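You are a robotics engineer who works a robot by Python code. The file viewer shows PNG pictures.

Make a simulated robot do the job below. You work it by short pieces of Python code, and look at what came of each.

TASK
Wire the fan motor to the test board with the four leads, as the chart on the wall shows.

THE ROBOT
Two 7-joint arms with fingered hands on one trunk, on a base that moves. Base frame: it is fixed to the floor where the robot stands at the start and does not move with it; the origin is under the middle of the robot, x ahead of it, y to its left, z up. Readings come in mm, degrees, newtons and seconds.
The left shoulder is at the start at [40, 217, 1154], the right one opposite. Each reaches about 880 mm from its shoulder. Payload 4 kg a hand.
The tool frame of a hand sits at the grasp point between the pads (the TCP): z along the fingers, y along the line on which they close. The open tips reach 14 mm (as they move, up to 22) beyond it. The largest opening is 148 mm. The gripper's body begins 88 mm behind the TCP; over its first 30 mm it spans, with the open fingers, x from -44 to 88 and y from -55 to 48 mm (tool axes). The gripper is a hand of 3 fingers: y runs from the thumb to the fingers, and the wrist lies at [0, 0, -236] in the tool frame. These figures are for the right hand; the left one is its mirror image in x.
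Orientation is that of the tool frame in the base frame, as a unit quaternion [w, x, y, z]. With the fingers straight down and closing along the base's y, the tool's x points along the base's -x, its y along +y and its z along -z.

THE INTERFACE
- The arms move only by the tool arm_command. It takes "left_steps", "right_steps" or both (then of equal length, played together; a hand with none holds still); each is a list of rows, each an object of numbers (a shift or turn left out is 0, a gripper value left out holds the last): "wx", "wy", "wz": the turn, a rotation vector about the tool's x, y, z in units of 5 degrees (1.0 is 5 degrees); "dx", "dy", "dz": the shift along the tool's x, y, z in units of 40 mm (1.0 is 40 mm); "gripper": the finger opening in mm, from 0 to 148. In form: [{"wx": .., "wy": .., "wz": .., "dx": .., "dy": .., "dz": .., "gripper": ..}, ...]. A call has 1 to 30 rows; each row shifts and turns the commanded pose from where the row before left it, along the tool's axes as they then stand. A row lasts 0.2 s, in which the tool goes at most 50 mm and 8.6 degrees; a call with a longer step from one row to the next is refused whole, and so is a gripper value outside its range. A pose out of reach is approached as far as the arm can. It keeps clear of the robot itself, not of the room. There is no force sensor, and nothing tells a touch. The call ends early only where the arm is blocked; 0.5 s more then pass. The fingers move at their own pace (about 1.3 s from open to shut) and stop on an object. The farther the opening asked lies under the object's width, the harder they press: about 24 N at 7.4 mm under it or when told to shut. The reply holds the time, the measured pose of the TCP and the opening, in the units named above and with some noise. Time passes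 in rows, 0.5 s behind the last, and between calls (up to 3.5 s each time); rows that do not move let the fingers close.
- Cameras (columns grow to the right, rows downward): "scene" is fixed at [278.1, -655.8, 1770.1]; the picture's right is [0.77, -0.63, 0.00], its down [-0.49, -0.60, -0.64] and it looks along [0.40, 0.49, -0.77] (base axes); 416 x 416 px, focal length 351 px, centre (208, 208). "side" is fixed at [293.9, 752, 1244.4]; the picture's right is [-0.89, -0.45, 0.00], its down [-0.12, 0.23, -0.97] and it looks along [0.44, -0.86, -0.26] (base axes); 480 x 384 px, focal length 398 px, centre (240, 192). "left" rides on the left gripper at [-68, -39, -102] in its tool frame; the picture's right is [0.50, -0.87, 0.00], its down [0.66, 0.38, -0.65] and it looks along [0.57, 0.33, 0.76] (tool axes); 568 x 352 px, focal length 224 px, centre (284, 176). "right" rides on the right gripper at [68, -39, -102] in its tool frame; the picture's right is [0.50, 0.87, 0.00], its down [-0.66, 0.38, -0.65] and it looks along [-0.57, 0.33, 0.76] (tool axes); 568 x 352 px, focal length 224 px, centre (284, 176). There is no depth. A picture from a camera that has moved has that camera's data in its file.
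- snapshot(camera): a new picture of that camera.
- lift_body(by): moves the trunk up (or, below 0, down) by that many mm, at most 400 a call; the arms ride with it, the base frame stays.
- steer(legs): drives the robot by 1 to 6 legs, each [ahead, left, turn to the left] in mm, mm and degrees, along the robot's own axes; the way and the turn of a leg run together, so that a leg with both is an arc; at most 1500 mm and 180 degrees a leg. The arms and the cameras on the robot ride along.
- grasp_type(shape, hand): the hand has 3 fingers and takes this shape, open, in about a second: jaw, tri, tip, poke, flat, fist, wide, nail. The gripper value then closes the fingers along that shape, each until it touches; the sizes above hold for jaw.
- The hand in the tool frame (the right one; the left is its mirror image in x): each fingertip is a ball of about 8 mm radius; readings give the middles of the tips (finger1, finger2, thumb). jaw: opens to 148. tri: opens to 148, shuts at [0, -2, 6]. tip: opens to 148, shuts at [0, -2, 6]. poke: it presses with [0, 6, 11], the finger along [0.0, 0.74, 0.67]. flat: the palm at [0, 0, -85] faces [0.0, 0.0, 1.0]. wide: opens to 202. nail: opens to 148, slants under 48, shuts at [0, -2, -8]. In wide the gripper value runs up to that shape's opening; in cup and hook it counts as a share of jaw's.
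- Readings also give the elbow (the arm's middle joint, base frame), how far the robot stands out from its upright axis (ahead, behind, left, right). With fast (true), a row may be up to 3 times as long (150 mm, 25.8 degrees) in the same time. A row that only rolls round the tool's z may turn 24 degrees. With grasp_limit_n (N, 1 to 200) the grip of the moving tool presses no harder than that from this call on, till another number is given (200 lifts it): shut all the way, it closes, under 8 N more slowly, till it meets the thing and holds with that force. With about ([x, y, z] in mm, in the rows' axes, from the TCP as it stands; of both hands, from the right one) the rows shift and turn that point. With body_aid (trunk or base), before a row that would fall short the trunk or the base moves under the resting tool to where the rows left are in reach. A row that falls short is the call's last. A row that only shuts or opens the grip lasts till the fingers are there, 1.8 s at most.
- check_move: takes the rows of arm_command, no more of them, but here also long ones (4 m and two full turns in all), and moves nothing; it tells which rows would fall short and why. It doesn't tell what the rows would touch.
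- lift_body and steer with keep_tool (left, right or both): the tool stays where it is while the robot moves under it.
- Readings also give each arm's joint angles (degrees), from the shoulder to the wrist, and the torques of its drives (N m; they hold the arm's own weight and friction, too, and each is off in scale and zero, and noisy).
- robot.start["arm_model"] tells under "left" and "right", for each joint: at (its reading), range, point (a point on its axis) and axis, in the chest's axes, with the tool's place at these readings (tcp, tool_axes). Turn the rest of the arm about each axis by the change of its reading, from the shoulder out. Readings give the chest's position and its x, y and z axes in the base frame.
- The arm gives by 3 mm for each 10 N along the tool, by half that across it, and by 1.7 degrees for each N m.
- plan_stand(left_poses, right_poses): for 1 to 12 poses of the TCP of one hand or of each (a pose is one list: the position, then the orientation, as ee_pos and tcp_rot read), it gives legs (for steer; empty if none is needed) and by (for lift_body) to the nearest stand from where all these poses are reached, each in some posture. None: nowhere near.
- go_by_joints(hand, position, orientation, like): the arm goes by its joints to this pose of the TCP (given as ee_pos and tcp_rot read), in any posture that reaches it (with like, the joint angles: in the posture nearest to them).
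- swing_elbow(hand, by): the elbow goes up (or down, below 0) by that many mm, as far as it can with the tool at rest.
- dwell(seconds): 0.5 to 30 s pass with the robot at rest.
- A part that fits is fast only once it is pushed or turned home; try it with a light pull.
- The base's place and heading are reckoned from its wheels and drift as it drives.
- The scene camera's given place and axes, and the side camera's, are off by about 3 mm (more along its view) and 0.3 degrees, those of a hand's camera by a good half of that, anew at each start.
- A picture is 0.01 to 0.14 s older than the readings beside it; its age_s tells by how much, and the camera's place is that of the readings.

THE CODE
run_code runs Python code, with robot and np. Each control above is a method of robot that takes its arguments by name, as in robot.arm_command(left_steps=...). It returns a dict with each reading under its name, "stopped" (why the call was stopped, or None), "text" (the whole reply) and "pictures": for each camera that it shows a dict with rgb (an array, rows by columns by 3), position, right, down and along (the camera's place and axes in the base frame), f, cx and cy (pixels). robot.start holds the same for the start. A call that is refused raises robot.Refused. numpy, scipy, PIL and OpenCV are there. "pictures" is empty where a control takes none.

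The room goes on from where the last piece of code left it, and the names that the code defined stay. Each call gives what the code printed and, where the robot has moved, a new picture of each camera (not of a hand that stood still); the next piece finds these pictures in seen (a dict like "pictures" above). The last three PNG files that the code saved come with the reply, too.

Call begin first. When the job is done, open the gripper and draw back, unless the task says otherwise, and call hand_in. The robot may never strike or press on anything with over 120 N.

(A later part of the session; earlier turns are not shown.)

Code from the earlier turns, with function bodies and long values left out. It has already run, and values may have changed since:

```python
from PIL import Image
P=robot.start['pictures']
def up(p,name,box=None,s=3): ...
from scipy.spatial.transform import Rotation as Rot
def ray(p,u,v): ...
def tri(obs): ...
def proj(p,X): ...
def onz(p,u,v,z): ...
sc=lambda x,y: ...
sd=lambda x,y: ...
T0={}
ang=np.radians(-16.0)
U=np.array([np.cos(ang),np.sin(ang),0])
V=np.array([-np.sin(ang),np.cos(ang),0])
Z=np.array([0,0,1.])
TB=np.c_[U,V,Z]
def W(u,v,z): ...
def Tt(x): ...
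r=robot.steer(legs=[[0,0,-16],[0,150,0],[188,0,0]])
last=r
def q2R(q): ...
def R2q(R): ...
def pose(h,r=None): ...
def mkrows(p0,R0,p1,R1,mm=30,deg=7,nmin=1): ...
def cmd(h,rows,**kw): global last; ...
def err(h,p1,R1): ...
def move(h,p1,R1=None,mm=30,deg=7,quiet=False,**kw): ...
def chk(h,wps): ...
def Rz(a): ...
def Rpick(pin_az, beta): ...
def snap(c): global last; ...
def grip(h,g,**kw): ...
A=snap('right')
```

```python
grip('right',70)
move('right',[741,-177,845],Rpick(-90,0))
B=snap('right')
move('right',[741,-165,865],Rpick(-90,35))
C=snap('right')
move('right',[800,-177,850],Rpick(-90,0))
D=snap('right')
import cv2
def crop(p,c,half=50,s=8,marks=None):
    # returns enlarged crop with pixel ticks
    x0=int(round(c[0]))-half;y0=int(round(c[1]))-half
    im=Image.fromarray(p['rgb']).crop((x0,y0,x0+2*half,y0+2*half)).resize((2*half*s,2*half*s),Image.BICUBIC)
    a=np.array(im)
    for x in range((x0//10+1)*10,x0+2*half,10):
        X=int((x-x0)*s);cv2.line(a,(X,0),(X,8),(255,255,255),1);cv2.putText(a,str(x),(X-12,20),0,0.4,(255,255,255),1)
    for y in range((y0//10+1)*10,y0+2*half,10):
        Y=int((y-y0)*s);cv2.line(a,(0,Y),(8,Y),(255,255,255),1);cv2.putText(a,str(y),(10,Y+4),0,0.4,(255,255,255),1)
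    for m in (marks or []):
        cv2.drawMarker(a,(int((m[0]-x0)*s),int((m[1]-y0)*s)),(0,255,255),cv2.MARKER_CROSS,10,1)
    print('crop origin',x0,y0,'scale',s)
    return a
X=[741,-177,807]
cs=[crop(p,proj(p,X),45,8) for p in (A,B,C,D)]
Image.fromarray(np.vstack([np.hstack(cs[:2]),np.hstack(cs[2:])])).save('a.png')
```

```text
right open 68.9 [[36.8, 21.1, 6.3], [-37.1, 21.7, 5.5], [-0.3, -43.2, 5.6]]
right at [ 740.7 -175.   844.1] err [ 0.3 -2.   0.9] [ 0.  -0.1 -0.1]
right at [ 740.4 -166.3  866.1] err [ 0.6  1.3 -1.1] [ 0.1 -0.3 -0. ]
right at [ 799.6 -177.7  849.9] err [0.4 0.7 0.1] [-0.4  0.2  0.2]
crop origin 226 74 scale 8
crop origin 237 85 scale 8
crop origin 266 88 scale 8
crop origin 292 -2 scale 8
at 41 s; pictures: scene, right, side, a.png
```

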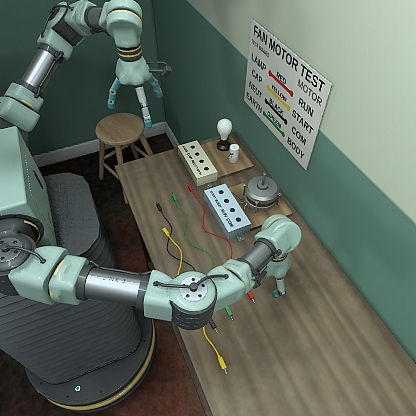

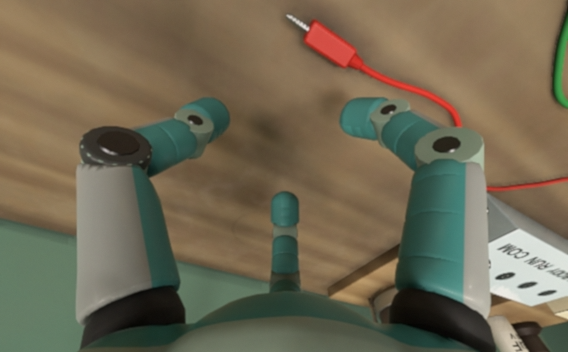

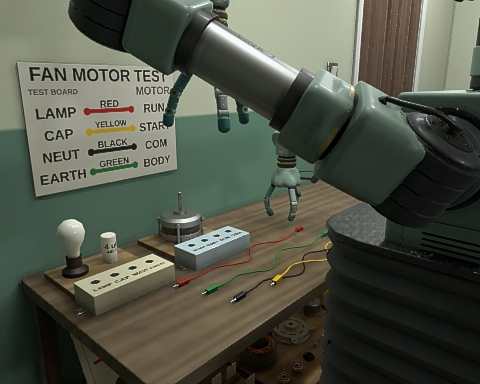

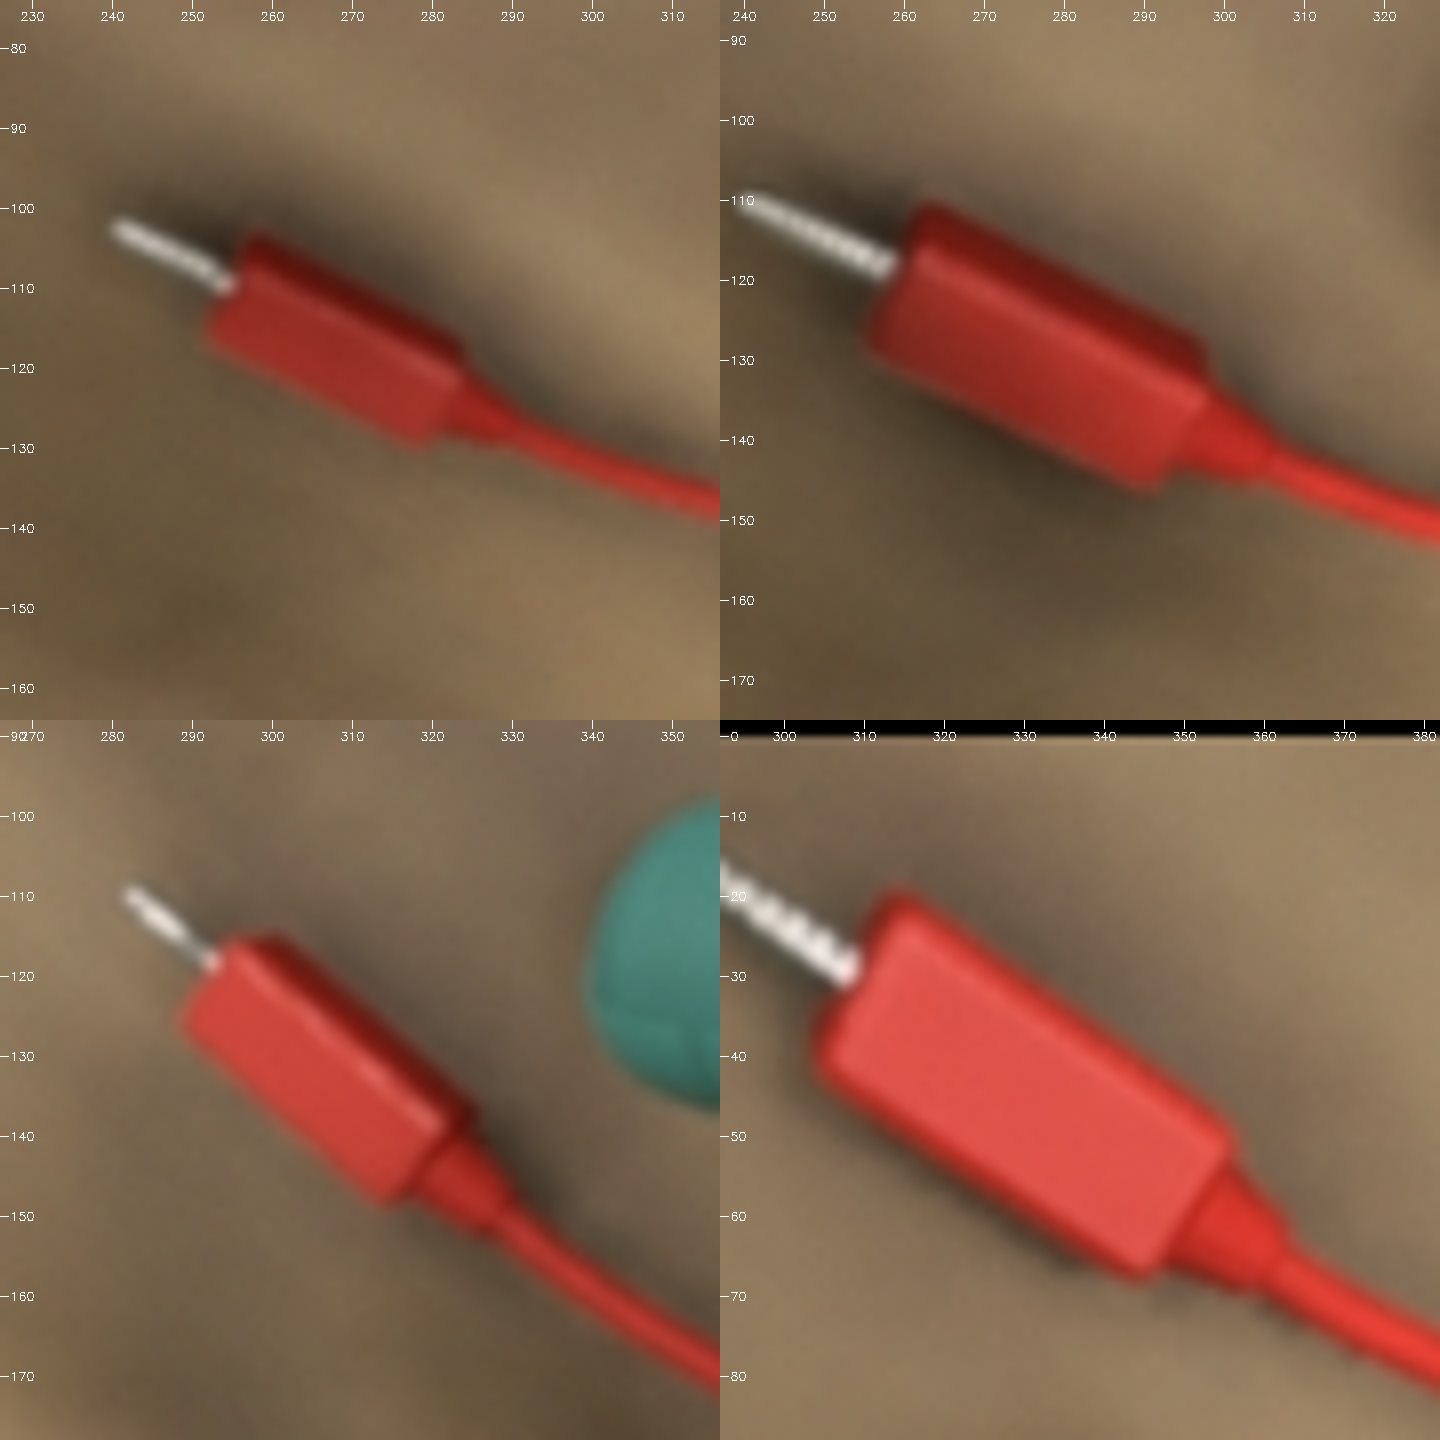

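```python
org=[(A,226,74,0,0),(B,237,85,720,0),(C,266,88,0,720),(D,292,-2,720,720)]
def ob(i,x,y):
    p,x0,y0,ox,oy=org[i];return (p,x0+(x-ox)/8,y0+(y-oy)/8)
pp={'tip':[(110,224),(738,197),(124,888)],
'ftf':[(200,340),(864,345),(180,1025),(808,1065)],'ftr':[(422,455),(1155,497),(385,1210),(1148,1290)],
'ntf':[(248,270),(917,245),(232,940),(900,895)],'ntr':[(465,378),(1208,392),(450,1125),(1240,1140)],
'nbf':[(255,228),(927,195),(280,932),(895,885)],'nbr':[(465,343),(1203,345),(478,1110)],
'cone':[(520,428),(1275,462),(505,1220),(1285,1270)]}
for k,l in pp.items(): print(k,*tri([ob(i,*xy) for i,xy in enumerate(l)]))
for p in (A,B,C,D):
    t,R=p['pose'];print(R.T@(p['position']-t),(R.T@p['along'])*100,(R.T@p['right'])*100,p['f'])
```

```text
tip [ 741.4 -209.1  807.8] [0.9, 0.3, 0.7]
ftf [ 748.6 -194.8  808.7] [0.8, 0.7, 1.0, 1.2]
ftr [ 747.8 -165.8  810.7] [1.0, 0.3, 0.9, 1.5]
ntf [ 737.5 -194.7  809.9] [1.1, 0.5, 1.0, 1.0]
ntr [ 737.2 -166.3  809.1] [1.1, 0.5, 0.9, 1.5]
nbf [ 737.5 -194.4  799.6] [1.2, 0.2, 1.0, 1.4]
nbr [ 736.2 -166.9  802. ] [1.0, 0.3, 0.8]
cone [ 741.8 -156.2  805.9] [1.8, 0.3, 1.3, 2.0]
[  69.6  -39.  -103. ] [-56.5  33.   75.6] [50.3 86.4 -0.2] 224.2
[  67.7  -40.3 -101.4] [-56.5  33.   75.6] [50.3 86.5 -0.1] 224.2
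[  67.2  -39.  -102.8] [-56.7  32.5  75.7] [49.9 86.7  0.1] 224.2
[  65.8  -38.4 -102.4] [-56.5  32.6  75.8] [50.1 86.6  0. ] 224.2
at 41 s; pictures: none, as the robot has not moved
```

```python
np.set_printoptions(precision=2,suppress=True,linewidth=160)
r=robot.snapshot(camera='right');print(r.keys(), r['text'][:300])
for i in range(6):
    p=snap('right');t,R=p['pose'];print(t,p['position'],R.T@(p['position']-t),last['time_s'])
for i in range(4):
    cmd('right',[{}]);print(pose('right')[0],last['time_s'])
```

```text
dict_keys(['stopped', 'text', 'taken', 'pictures']) taken
[ 799.55 -177.7   849.9 ] [ 733.27 -216.47  951.8 ] [  65.82  -38.35 -102.36] 41.1
[ 799.55 -177.7   849.9 ] [ 733.27 -216.47  951.8 ] [  65.82  -38.35 -102.36] 41.1
[ 799.55 -177.7   849.9 ] [ 733.27 -216.47  951.8 ] [  65.82  -38.35 -102.36] 41.1
[ 799.55 -177.7   849.9 ] [ 733.27 -216.47  951.8 ] [  65.82  -38.35 -102.36] 41.1
[ 799.55 -177.7   849.9 ] [ 733.27 -216.47  951.8 ] [  65.82  -38.35 -102.36] 41.1
[ 799.55 -177.7   849.9 ] [ 733.27 -216.47  951.8 ] [  65.82  -38.35 -102.36] 41.1
[ 799.55 -177.7   850.  ] 41.4
[ 799.55 -177.7   850.1 ] 41.7
[ 800.49 -177.33  850.  ] 42.4
[ 800.56 -177.2   850.  ] 42.7
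at 43 s; pictures: scene, side
```

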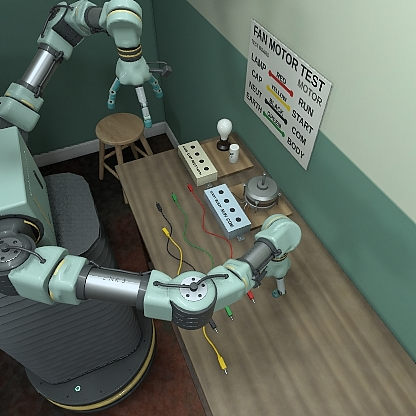

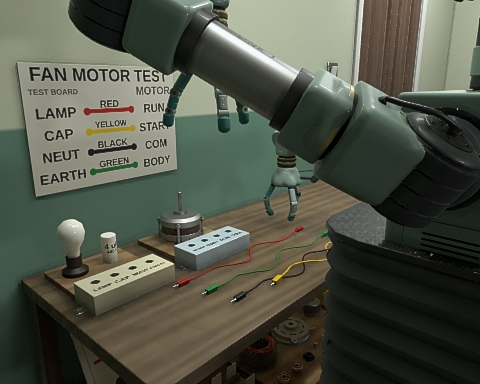

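```python
def dwell(s=0.5):
    global last
    last=robot.dwell(seconds=s);return last
for i in range(6):
    dwell();p=snap('right');t,R=p['pose'];print(t,p['position'],R.T@(p['position']-t),last['time_s'],last['chest position'],last['robot x, y, heading'])
move('right',[760,-177,860],Rpick(-90,20))
p=snap('right');t,R=p['pose'];print(t,p['position'],R.T@(p['position']-t),last['time_s'],last['chest position'],last['robot x, y, heading'])
for i in range(6):
    dwell();p=snap('right');t,R=p['pose'];print(t,p['position'],R.T@(p['position']-t),last['time_s'],last['chest position'],last['robot x, y, heading'])
```

```text
[ 800.56 -177.2   850.  ] [ 733.04 -216.02  952.3 ] [  67.05  -38.4  -102.76] 43.2 [224.5, 89.4, 1153.2] [222.5, 89.8, -16.3]
[ 800.53 -177.11  850.  ] [ 732.94 -216.04  952.2 ] [  67.12  -38.52 -102.66] 43.7 [224.5, 89.4, 1153.2] [222.5, 89.8, -16.3]
[ 800.56 -177.2   850.  ] [ 732.94 -216.04  952.2 ] [  67.15  -38.42 -102.66] 44.2 [224.5, 89.4, 1153.2] [222.5, 89.8, -16.3]
[ 800.56 -177.2   850.  ] [ 732.94 -216.04  952.2 ] [  67.15  -38.42 -102.66] 44.8 [224.5, 89.4, 1153.2] [222.5, 89.8, -16.3]
[ 800.56 -177.2   850.  ] [ 732.94 -216.04  952.2 ] [  67.15  -38.42 -102.66] 45.3 [224.5, 89.4, 1153.2] [222.5, 89.8, -16.3]
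[ 800.56 -177.2   850.  ] [ 732.94 -216.04  952.2 ] [  67.15  -38.42 -102.66] 45.8 [224.5, 89.4, 1153.2] [222.5, 89.8, -16.3]
right at [ 760.5  -177.56  860.4 ] err [-0.5   0.56 -0.4 ] [0.32 0.2  0.08]
[ 760.5  -177.56  860.4 ] [ 692.56 -177.9   971.1 ] [  67.56  -38.93 -103.88] 46.8 [224.6, 89.9, 1153.2] [222.5, 89.8, -16.3]
[ 760.68 -177.82  860.5 ] [ 692.99 -178.29  971.3 ] [  67.59  -38.77 -103.86] 47.3 [224.5, 89.7, 1153.2] [222.5, 89.8, -16.3]
[ 760.68 -177.82  860.4 ] [ 693.17 -178.55  969.6 ] [  67.42  -38.46 -102.27] 47.8 [224.5, 89.6, 1153.2] [222.5, 89.8, -16.3]
[ 760.65 -177.72  860.4 ] [ 693.17 -178.55  969.6 ] [  67.39  -38.55 -102.24] 48.3 [224.5, 89.6, 1153.2] [222.5, 89.8, -16.3]
[ 760.68 -177.82  860.4 ] [ 693.17 -178.55  969.6 ] [  67.42  -38.46 -102.27] 48.9 [224.5, 89.6, 1153.2] [222.5, 89.8, -16.3]
[ 760.68 -177.82  860.4 ] [ 693.17 -178.55  969.6 ] [  67.42  -38.46 -102.27] 49.4 [224.5, 89.6, 1153.2] [222.5, 89.8, -16.3]
[ 760.68 -177.82  860.4 ] [ 693.17 -178.55  969.6 ] [  67.42  -38.46 -102.27] 49.9 [224.5, 89.6, 1153.2] [222.5, 89.8, -16.3]
at 50 s; pictures: scene, right, side
```

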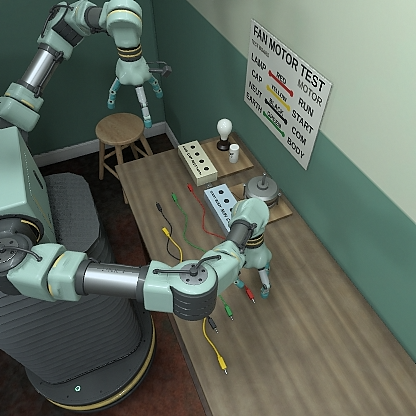

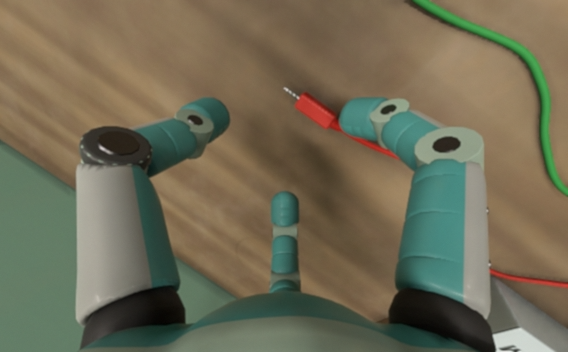

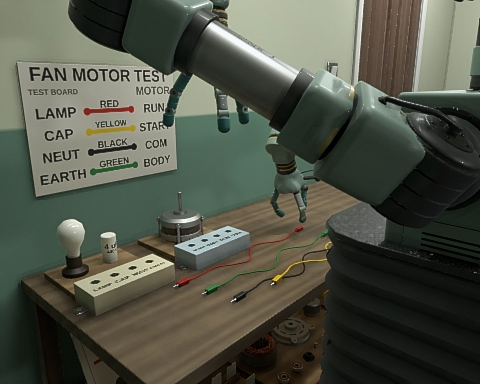

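```python
def Rins(h,camaz=180,lean=0):
    # tool straight down, camera sitting at azimuth camaz; lean>0 points the fingers away from the camera side
    yaz=camaz-120 if h=='right' else camaz+120
    a=np.radians(yaz);y=np.array([np.cos(a),np.sin(a),0]);z=-Z;R=np.c_[np.cross(y,z),y,z]
    c=np.radians(camaz);ax=np.cross(Z,[np.cos(c),np.sin(c),0])
    return Rot.from_rotvec(ax*np.radians(lean)).as_matrix()@R
print(Rins('right')@[68,-39,-102],Rins('left')@[-68,-39,-102],Rins('right',180,10)[:,2])
move('right',[740,-100,960],Rins('right'))
chk('right',[([780,60,930],Rins('right')),([818,58,880],Rins('right')),([818,103,880],Rins('right')),([818,148,880],Rins('right')),([818,193,880],Rins('right'))])
move('right',[770,100,900],Rins('right'));dwell()
E=snap('right');up(E,'a.png',None,2.5)
```

```text
[-78.39   0.23 102.  ] [-78.39  -0.23 102.  ] [ 0.17 -0.   -0.98]
right at [740.32 -99.18 960.8 ] err [-0.32 -0.82 -0.8 ] [-0.14 -0.21 -0.2 ]
every row is in reach
right fingertips at the last pose, as now bent (base frame): [[829.0, 0.0, 872.0], [880.0, -53.0, 872.0], [808.0, -71.0, 872.0]]
right at [770.84  99.11 897.6 ] err [-0.84  0.89  2.4 ] [0.36 0.07 0.31]
at 54 s; pictures: scene, right, side, a.png
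```

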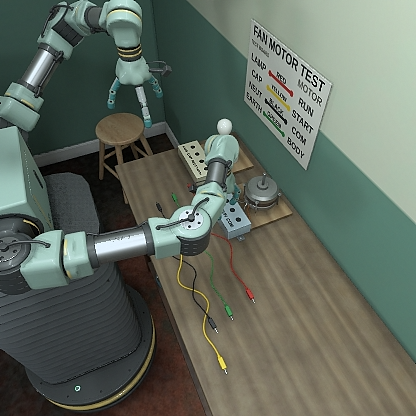

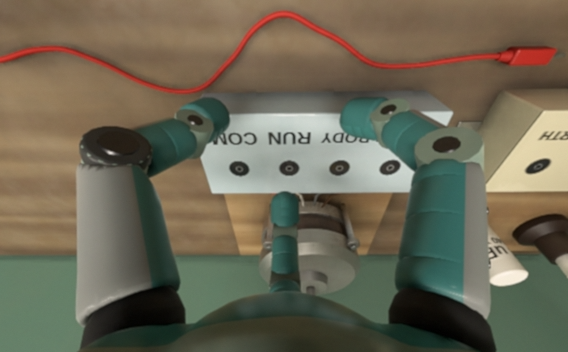

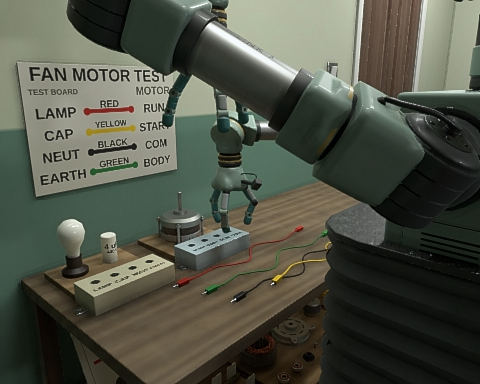

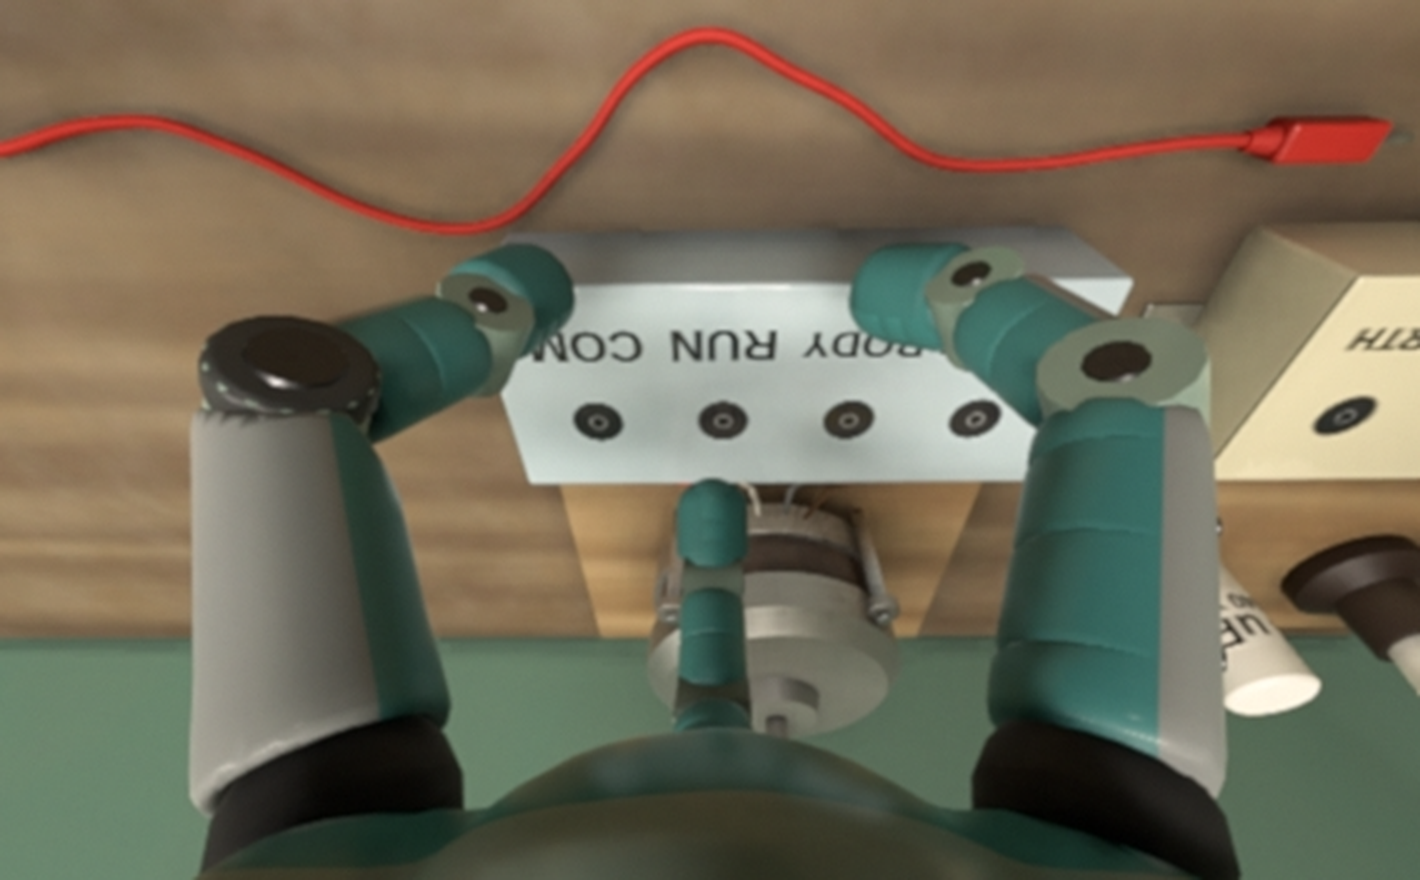

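```python
def blob(p,c,rad=14):
    # centre of the dark socket ring near pixel c
    g=p['rgb'].astype(float).mean(2);x0,y0=int(c[0])-rad,int(c[1])-rad
    if x0<0 or y0<0 or x0+2*rad>=g.shape[1] or y0+2*rad>=g.shape[0]:return None
    s=g[y0:y0+2*rad+1,x0:x0+2*rad+1];S=cv2.resize(s,None,fx=4,fy=4,interpolation=cv2.INTER_CUBIC)
    th=(np.percentile(S,85)+np.percentile(S,8))/2
    m=(S<th).astype(np.uint8);cs,_=cv2.findContours(m,cv2.RETR_EXTERNAL,cv2.CHAIN_APPROX_NONE)
    best=None
    for k in cs:
        if len(k)<30:continue
        x,y,w,h=cv2.boundingRect(k)
        if x==0 or y==0 or x+w>=S.shape[1] or y+h>=S.shape[0]:continue
        e=cv2.fitEllipse(k);a=cv2.contourArea(k)
        if abs(a/(np.pi*e[1][0]*e[1][1]/4)-1)>0.06:continue
        if best is None or a>best[0]:best=(a,e)
    if best is None:return None
    e=best[1];return np.array([x0+(e[0][0]+.5)/4,y0+(e[0][1]+.5)/4])
SK={'START':[818.6,192.9,845],'BODY':[818.6,147.5,845],'RUN':[818,103,845],'COM':[818.4,57.7,845]}
views=[E]
for pos,az in [([818,125,895],180),([830,80,905],150),([790,150,890],180),([815,60,885],180),([790,100,900],220)]:
    move('right',pos,Rins('right',az));dwell(1);views.append(snap('right'))
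OB={}
for k,X in SK.items():
    o=[]
    for p in views:
        b=blob(p,proj(p,X),20)
        if b is not None:o.append((p,*b))
    OB[k]=o
    if len(o)>1:print(k,len(o),*tri(o))
up(np.vstack([np.hstack([v['rgb'] for v in views[i:i+2]]) for i in(0,2,4)]),'a.png',None,1.3)
```

```text
right at [816.46 125.41 897.3 ] err [ 1.54 -0.41 -2.3 ] [-0.21  0.14 -0.2 ]
right at [830.68  78.72 904.  ] err [-0.68  1.28  1.  ] [ 0.06 -0.15  0.19]
right at [791.6  151.88 890.7 ] err [-1.6  -1.88 -0.7 ] [-0.23  0.03  0.16]
right at [813.87  60.79 884.  ] err [ 1.13 -0.79  1.  ] [-0.23  0.03  0.16]
right at [788.79 100.72 901.2 ] err [ 1.21 -0.72 -1.2 ] [ 0.14 -0.09 -0.27]
START 3 [819.53 193.6  843.45] [0.1, 0.1, 0.1]
BODY 5 [820.31 149.52 842.99] [0.6, 0.7, 1.2, 0.7, 0.7]
RUN 5 [820.46 104.62 843.1 ] [0.5, 0.6, 1.0, 0.7, 0.7]
COM 3 [821.16  59.88 842.81] [0.5, 0.7, 0.2]
at 67 s; pictures: scene, right, side, a.png
```

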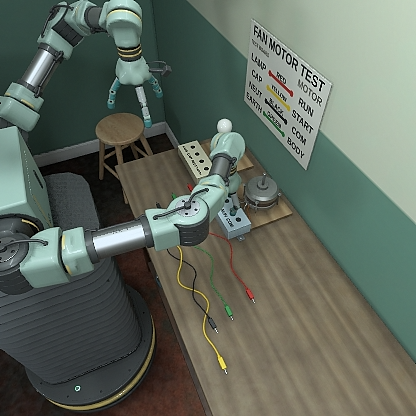

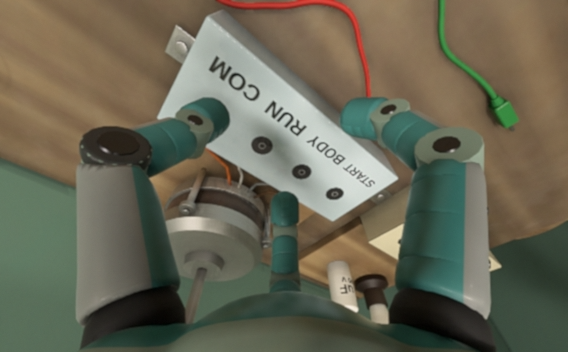

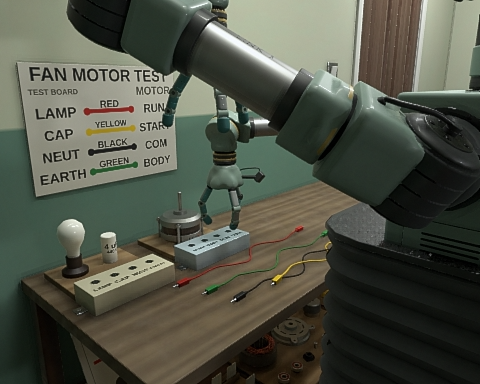

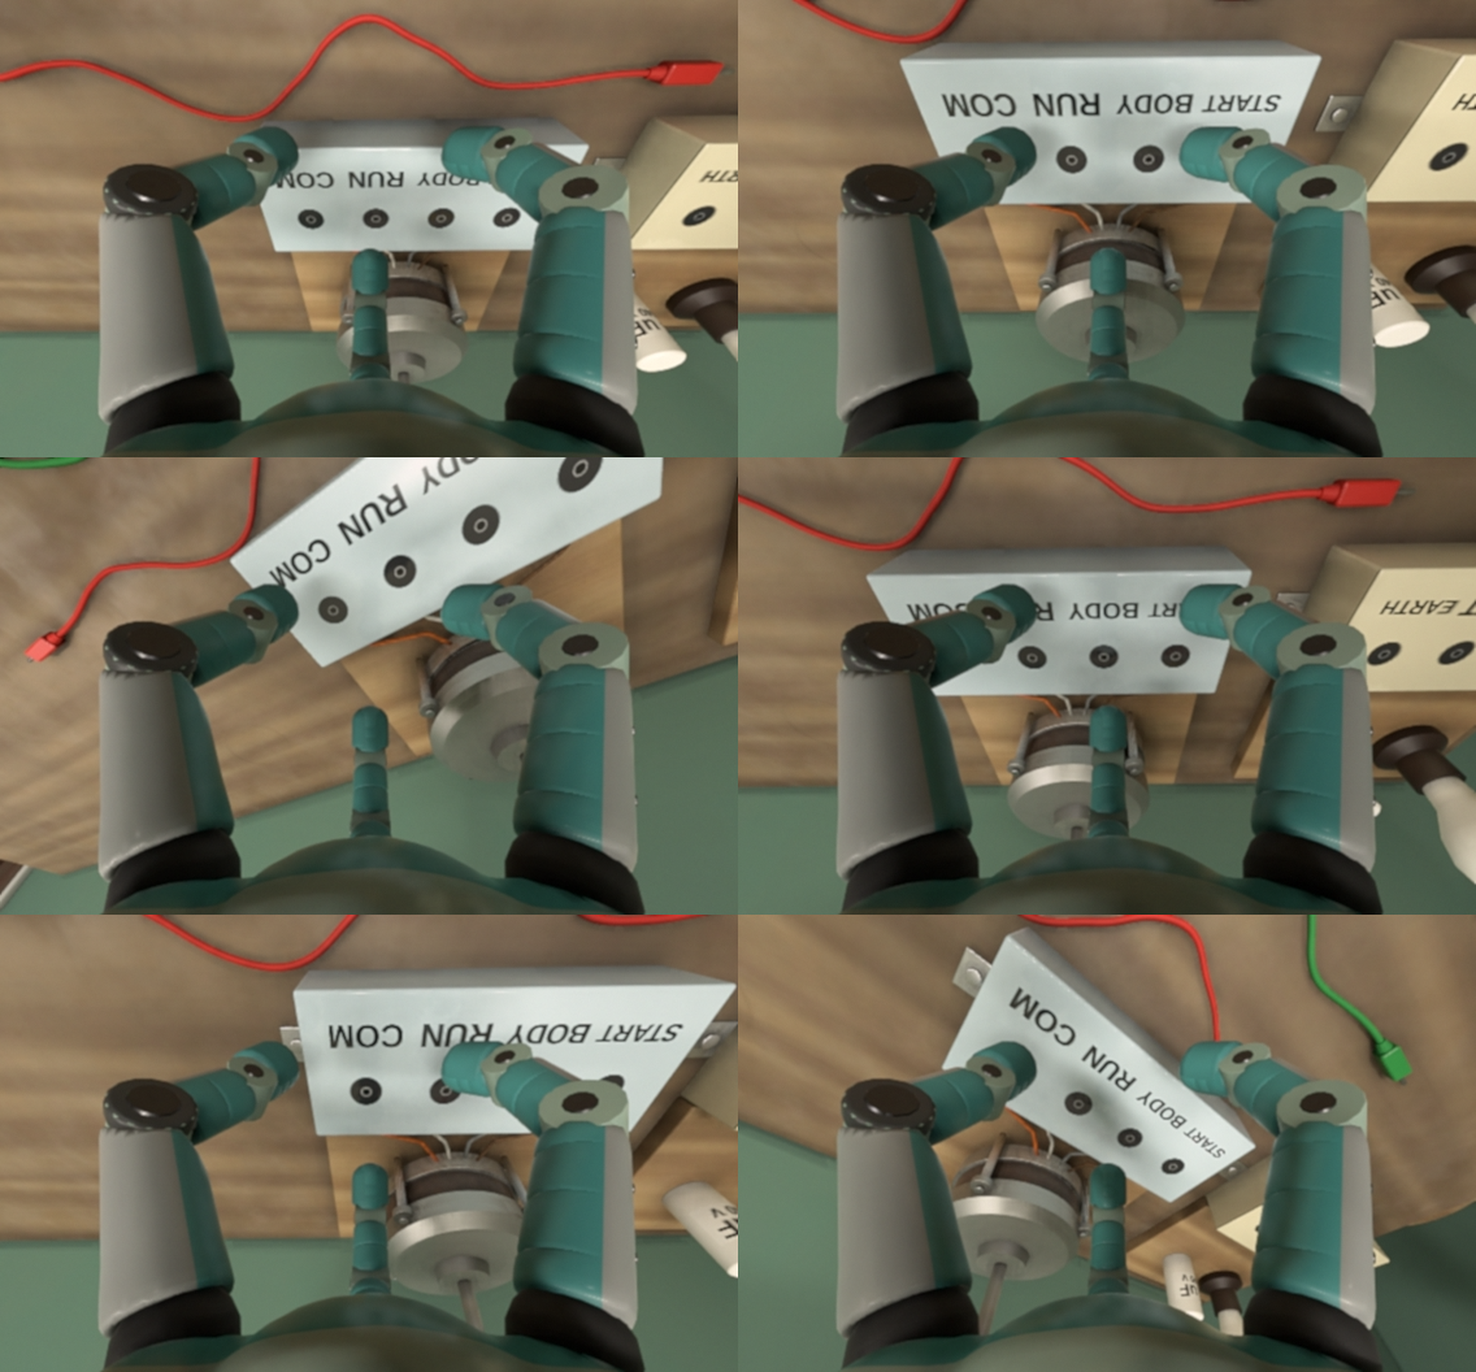

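```python
SK={'START':np.array([819.6,194.0,843]),'BODY':np.array([820.1,149.3,843]),'RUN':np.array([820.6,104.6,843]),'COM':np.array([821.1,59.9,843])}
CP={}
def sync(h): CP[h]=pose(h)
def go(h,p1,R1=None,mm=30,deg=7,quiet=False,g=None,nmin=1,**kw):
    p0,R0=CP[h];p1=np.array(p1,float)
    if R1 is None:R1=R0
    rows=mkrows(p0,R0,p1,R1,mm,deg,nmin)
    if g is not None: rows[0]['gripper']=g
    cmd(h,rows,**kw);CP[h]=(p1,R1)
    e=err(h,p1,R1)
    if not quiet: print(h,'at',pose(h)[0],'err',e[0],e[1])
    if last['stopped'] or 'short' in last['text']: print(last['text'][:600]);sync(h)
    return last
def rel(h,d,**kw): return go(h,CP[h][0]+np.array(d,float),**kw)
sync('right')
go('right',[760,0,940],Rins('right'),g=32)
Rp=Rpick(-91,38)
pin=np.array([742.5,-174,807.3])
tcp=pin-Rp@[0,8,5]
go('right',tcp+[0,0,90],Rp)
for dz in(70,50,40,30,22):
    go('right',tcp+[0,0,dz],Rp)
dwell();A=snap('right');up(A,'a.png',None,2.5)
print(last['right_fingertips'],last['right_joint angles'])
```

```text
right at [759.39  -1.34 938.7 ] err [0.61 1.34 1.3 ] [ 0.14  0.21 -0.2 ]
right at [ 743.94 -179.29  907.2 ] err [-1.49  2.06 -1.03] [ 0.03 -0.19  0.1 ]
right at [ 743.73 -177.48  885.7 ] err [-1.29  0.25  0.47] [ 0.03 -0.19  0.1 ]
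right at [ 744.76 -177.08  865.6 ] err [-2.32 -0.15  0.57] [ 0.03 -0.19  0.1 ]
right at [ 743.45 -177.24  855.2 ] err [-1.01  0.02  0.97] [ 0.05 -0.3   0.13]
right at [ 744.92 -177.65  844.4 ] err [-2.48  0.43  1.77] [ 0.05 -0.3   0.13]
right at [ 745.6  -176.73  836.6 ] err [-3.15 -0.49  1.57] [ 0.03 -0.19  0.1 ]
[[19.7, 11.2, 5.6], [-19.9, 10.9, 5.7], [-0.3, -24.1, 5.7]] [92.0, 26.4, -118.7, 80.0, -143.7, 115.9, 108.2]
at 75 s; pictures: scene, right, side, a.png
```

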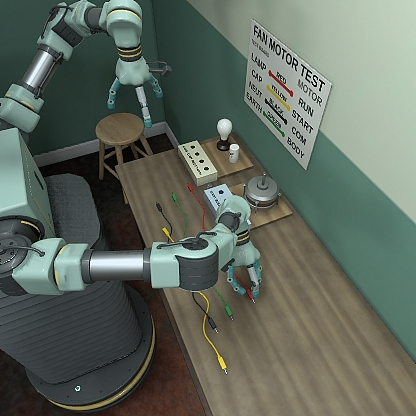

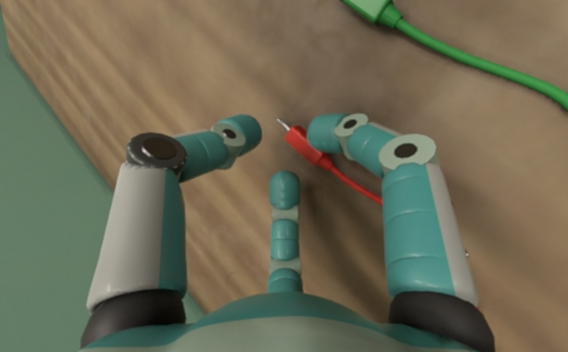

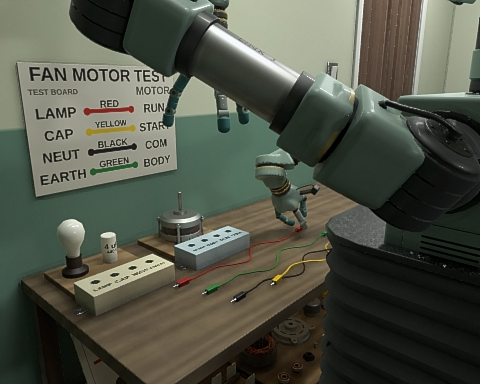

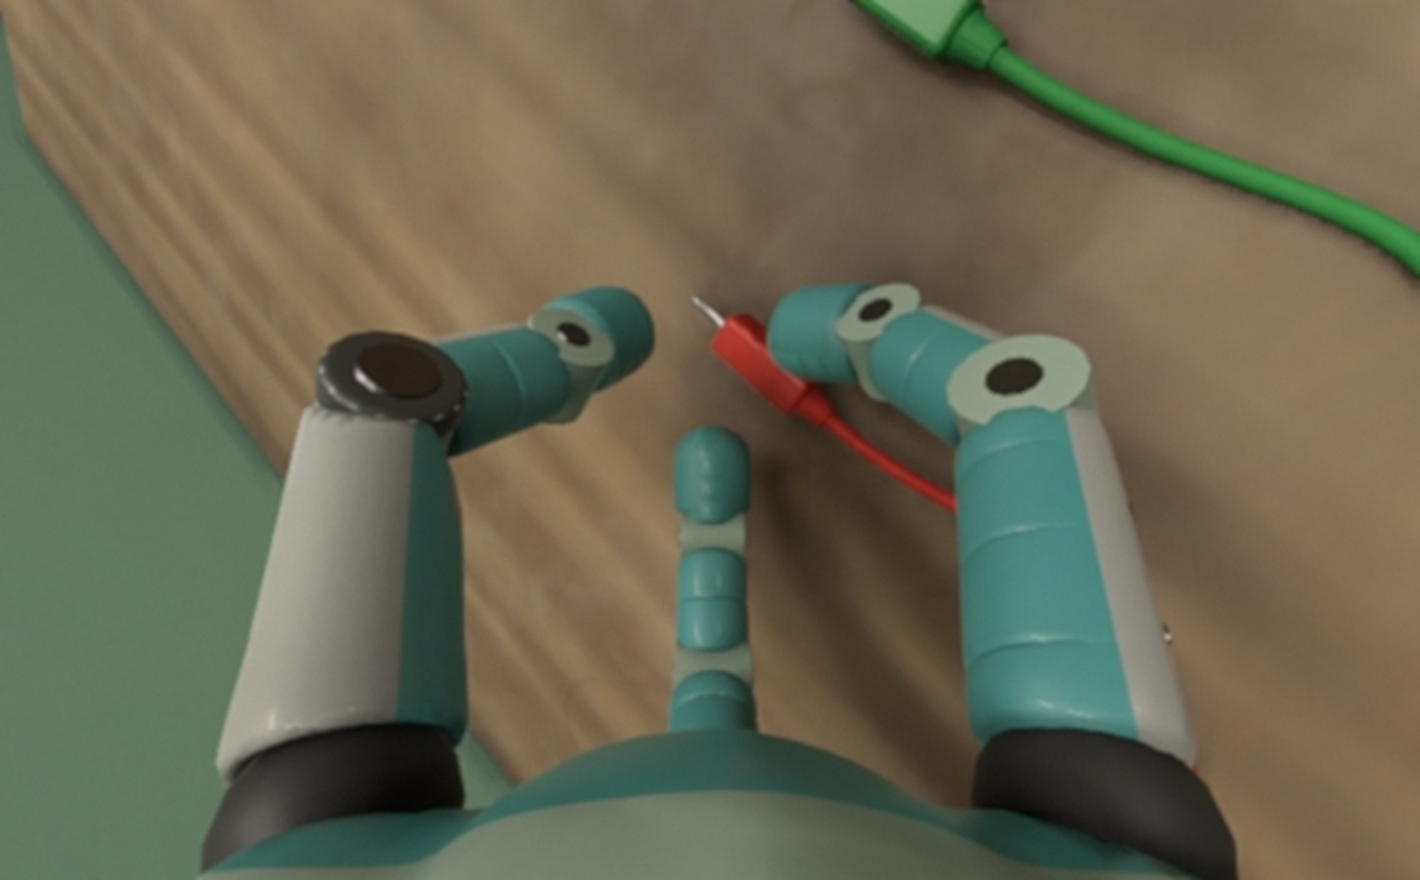

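```python
PL,PW,PIN=30.,12.,15.
def plug_edges(c,R,w=PW,L=PL):
    # c: body centre, R columns: axis (to the pin), side, up
    E=[];cs=[c+R@np.array([a*L/2,b*w/2,d*w/2]) for a in(-1,1) for b in(-1,1) for d in(-1,1)]
    for i in range(8):
        for j in(1,2,4):
            if not i&j:E.append((cs[i],cs[i|j]))
    E.append((c+R[:,0]*L/2,c+R[:,0]*(L/2+PIN)));E.append((c-R[:,0]*L/2,c-R[:,0]*(L/2+10)))
    return E
def view(p,c3=None,half=50,s=7,edges=(),pts=(),c2=None,verbose=False):
    c=proj(p,c3) if c2 is None else c2
    x0=int(round(c[0]))-half;y0=int(round(c[1]))-half
    a=np.array(Image.fromarray(p['rgb']).crop((x0,y0,x0+2*half,y0+2*half)).resize((2*half*s,2*half*s),Image.BICUBIC))
    st=10 if s>=4 else 20
    for x in range((x0//st+1)*st,x0+2*half,st):
        X=int((x-x0)*s);cv2.line(a,(X,0),(X,8),(255,255,255),1);cv2.putText(a,str(x),(X-12,20),0,0.4,(255,255,255),1)
    for y in range((y0//st+1)*st,y0+2*half,st):
        Y=int((y-y0)*s);cv2.line(a,(0,Y),(8,Y),(255,255,255),1);cv2.putText(a,str(y),(10,Y+4),0,0.4,(255,255,255),1)
    f=lambda X:tuple(int(round(t)) for t in (proj(p,X)-[x0,y0])*s)
    for e in edges:cv2.line(a,f(e[0]),f(e[1]),(0,255,255),1,cv2.LINE_AA)
    for X in pts:cv2.drawMarker(a,f(X),(255,0,255),cv2.MARKER_CROSS,12,1)
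    print('origin',x0,y0,'scale',s)
    return a
def tips(h,r=None):
    r=r or last;t,R=pose(h,r);return [t+R@np.array(x) for x in r[h+'_fingertips']]
def save(ims,name='a.png'):
    H=max(i.shape[0] for i in ims)
    Image.fromarray(np.hstack([np.pad(i,((0,H-i.shape[0]),(0,0),(0,0))) for i in ims])).save(name)
pc=np.array([742.5,-180.5,805]);pR=Rz(-91)
v1=view(A,pc,60,6,plug_edges(pc,pR),tips('right'))
for dz in(12,6,3):
    move('right',tcp+[0,0,dz],Rp,mm=10);print(np.array(tips('right')),last['right_joint torques'])
dwell();B=snap('right')
save([v1,view(B,pc,60,6,plug_edges(pc,pR),tips('right'))])
```

```text
origin 246 85 scale 6
right at [ 742.25 -177.38  828.8 ] err [ 0.2   0.16 -0.63] [ 0.43  0.11 -0.61]
[[ 722.61 -171.95  817.41]
 [ 762.2  -172.52  817.6 ]
 [ 742.37 -199.8   839.31]] [15.68, -0.12, 6.85, 0.51, -0.42, 0.14, -0.07]
right at [ 742.07 -177.85  821.8 ] err [0.38 0.62 0.37] [-0.59 -0.16  0.06]
[[ 722.33 -172.37  810.77]
 [ 762.03 -173.02  810.59]
 [ 741.98 -200.46  831.91]] [15.35, 0.06, 6.97, 0.35, -0.21, 0.1, -0.14]
right at [ 741.98 -176.83  819.5 ] err [ 0.46 -0.39 -0.33] [0.09 0.22 0.2 ]
[[ 720.24 -171.04  808.88]
 [ 762.21 -172.68  809.52]
 [ 741.78 -199.32  829.88]] [14.0, -0.57, 6.46, 0.29, 0.01, -0.05, -0.14]
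origin 233 91 scale 6
at 78 s; pictures: scene, right, side, a.png
```

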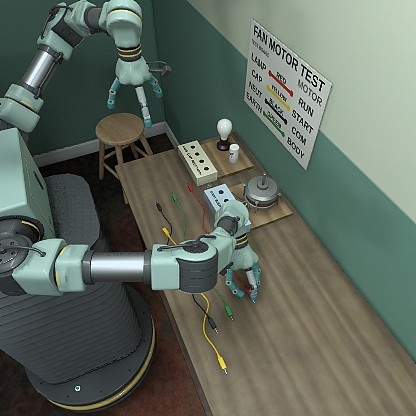

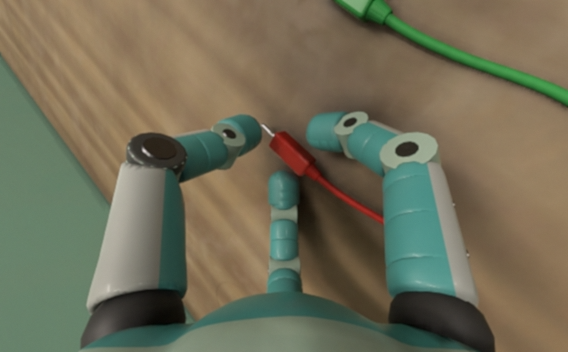

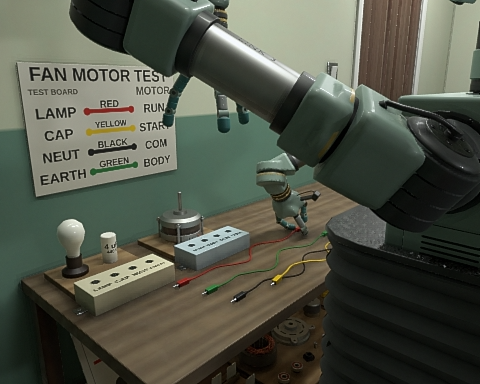

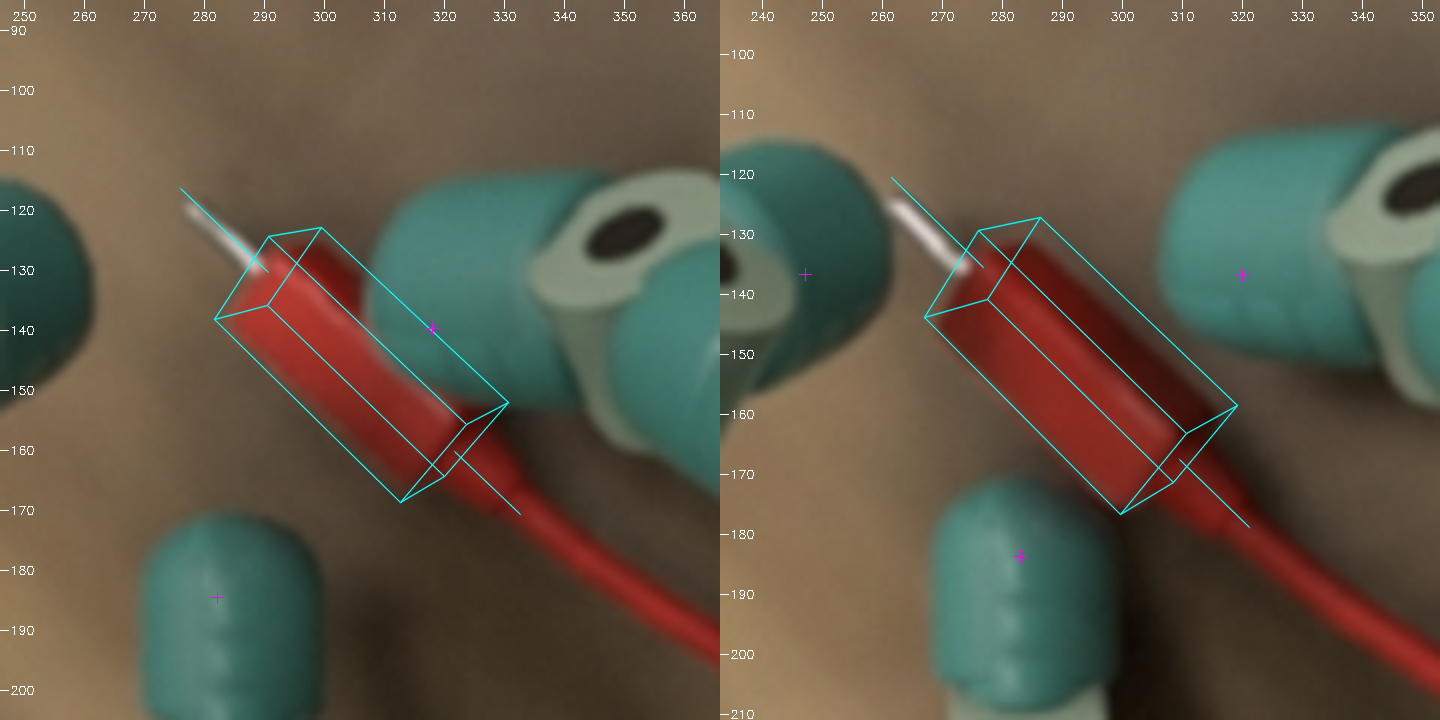

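```python
def st(h):
    print(h,'tcp',pose(h)[0],'open',last[h+'_opening'],'tips',last[h+'_fingertips'],'tq',last[h+'_joint torques'])
def shift(h,d,n=1,g=None,**kw):
    t,R=pose(h);dd=R.T@np.array(d,float)/40/n
    rows=[dict(dx=float(dd[0]),dy=float(dd[1]),dz=float(dd[2])) for i in range(n)]
    if g is not None:rows[0]['gripper']=g
    cmd(h,rows,**kw);st(h)
grip('right',21);st('right')
shift('right',[0,0,-2.5]);print(np.array(tips('right')))
A=snap('right');v1=view(A,pc,60,6,(),tips('right'))
grip('right',0,grasp_limit_n=10);dwell();st('right');print(np.array(tips('right')))
B=snap('right')
save([v1,view(B,pc,60,6,(),tips('right'))])
```

```text
right open 19.2 [[15.0, 7.9, 5.6], [-15.3, 8.0, 6.4], [0.5, -20.0, 7.1]]
right tcp [ 742.71 -177.56  818.2 ] open 19.2 tips [[15.0, 7.9, 5.6], [-15.3, 8.0, 6.4], [0.5, -20.0, 7.1]] tq [14.85, -0.24, 6.52, 0.68, 0.02, 0.14, -0.16]
right tcp [ 742.74 -177.65  818.1 ] open 22.1 tips [[15.9, 9.2, 5.1], [-16.1, 9.0, 6.5], [0.7, -19.0, 5.7]] tq [13.27, -0.77, 6.23, 0.52, 0.23, -0.02, -0.12]
[[ 727.   -173.23  808.3 ]
 [ 758.98 -174.96  807.53]
 [ 741.58 -196.09  825.37]]
origin 232 93 scale 6
right open 7.6 [[11.5, 5.7, 4.6], [-12.4, 4.7, 5.8], [-0.5, -8.1, 4.7]]
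right tcp [ 742.16 -177.09  817.3 ] open 7.2 tips [[11.7, 3.6, 4.7], [-11.1, 3.8, 5.7], [0.8, -6.9, 3.8]] tq [14.13, -0.48, 6.36, 0.31, 0.07, 0.08, -0.1]
[[ 730.49 -176.94  811.33]
 [ 753.28 -177.88  810.52]
 [ 741.2  -184.84  818.6 ]]
origin 230 93 scale 6
at 81 s; pictures: scene, right, side, a.png
```

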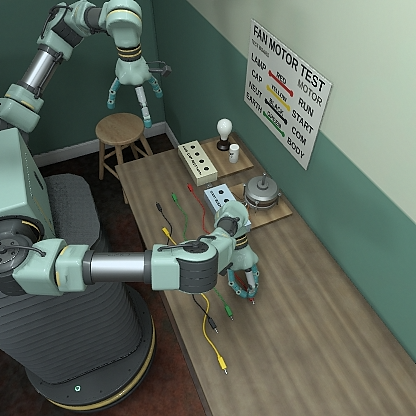

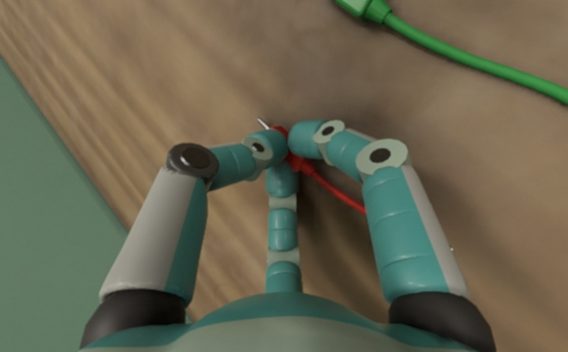

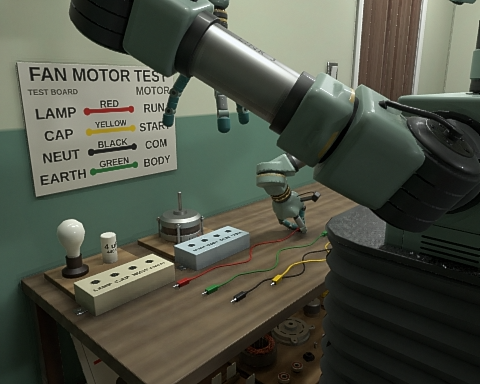

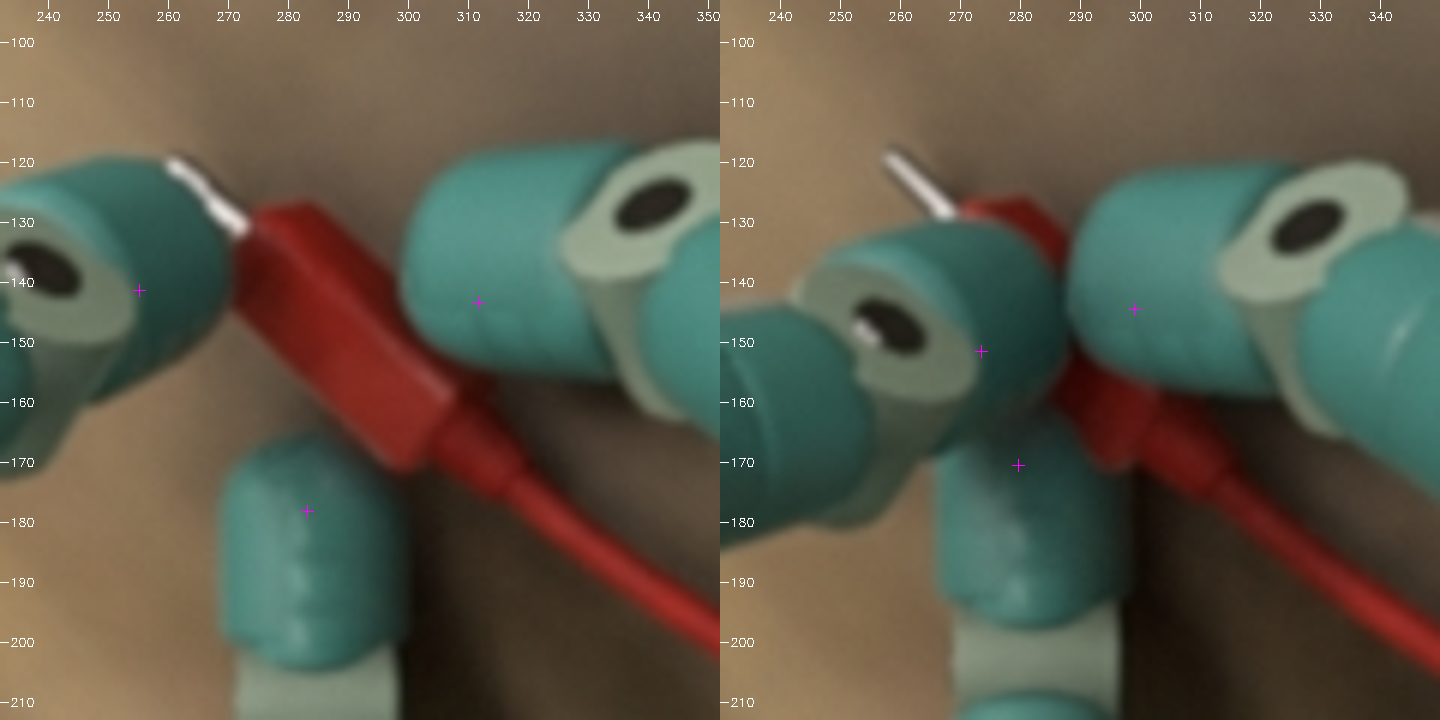

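```python
shift('right',[0,0,12],3);dwell();A=snap('right')
save([view(A,None,60,6,(),tips('right'),c2=(290,153))])
```

```text
right tcp [ 740.6  -179.62  828.1 ] open 6.6 tips [[10.8, 4.7, 5.0], [-11.1, 4.9, 4.9], [-0.2, -5.3, 4.6]] tq [16.44, 0.12, 6.84, 0.43, -0.28, 0.27, -0.1]
origin 230 93 scale 6
at 83 s; pictures: scene, right, side, a.png
```

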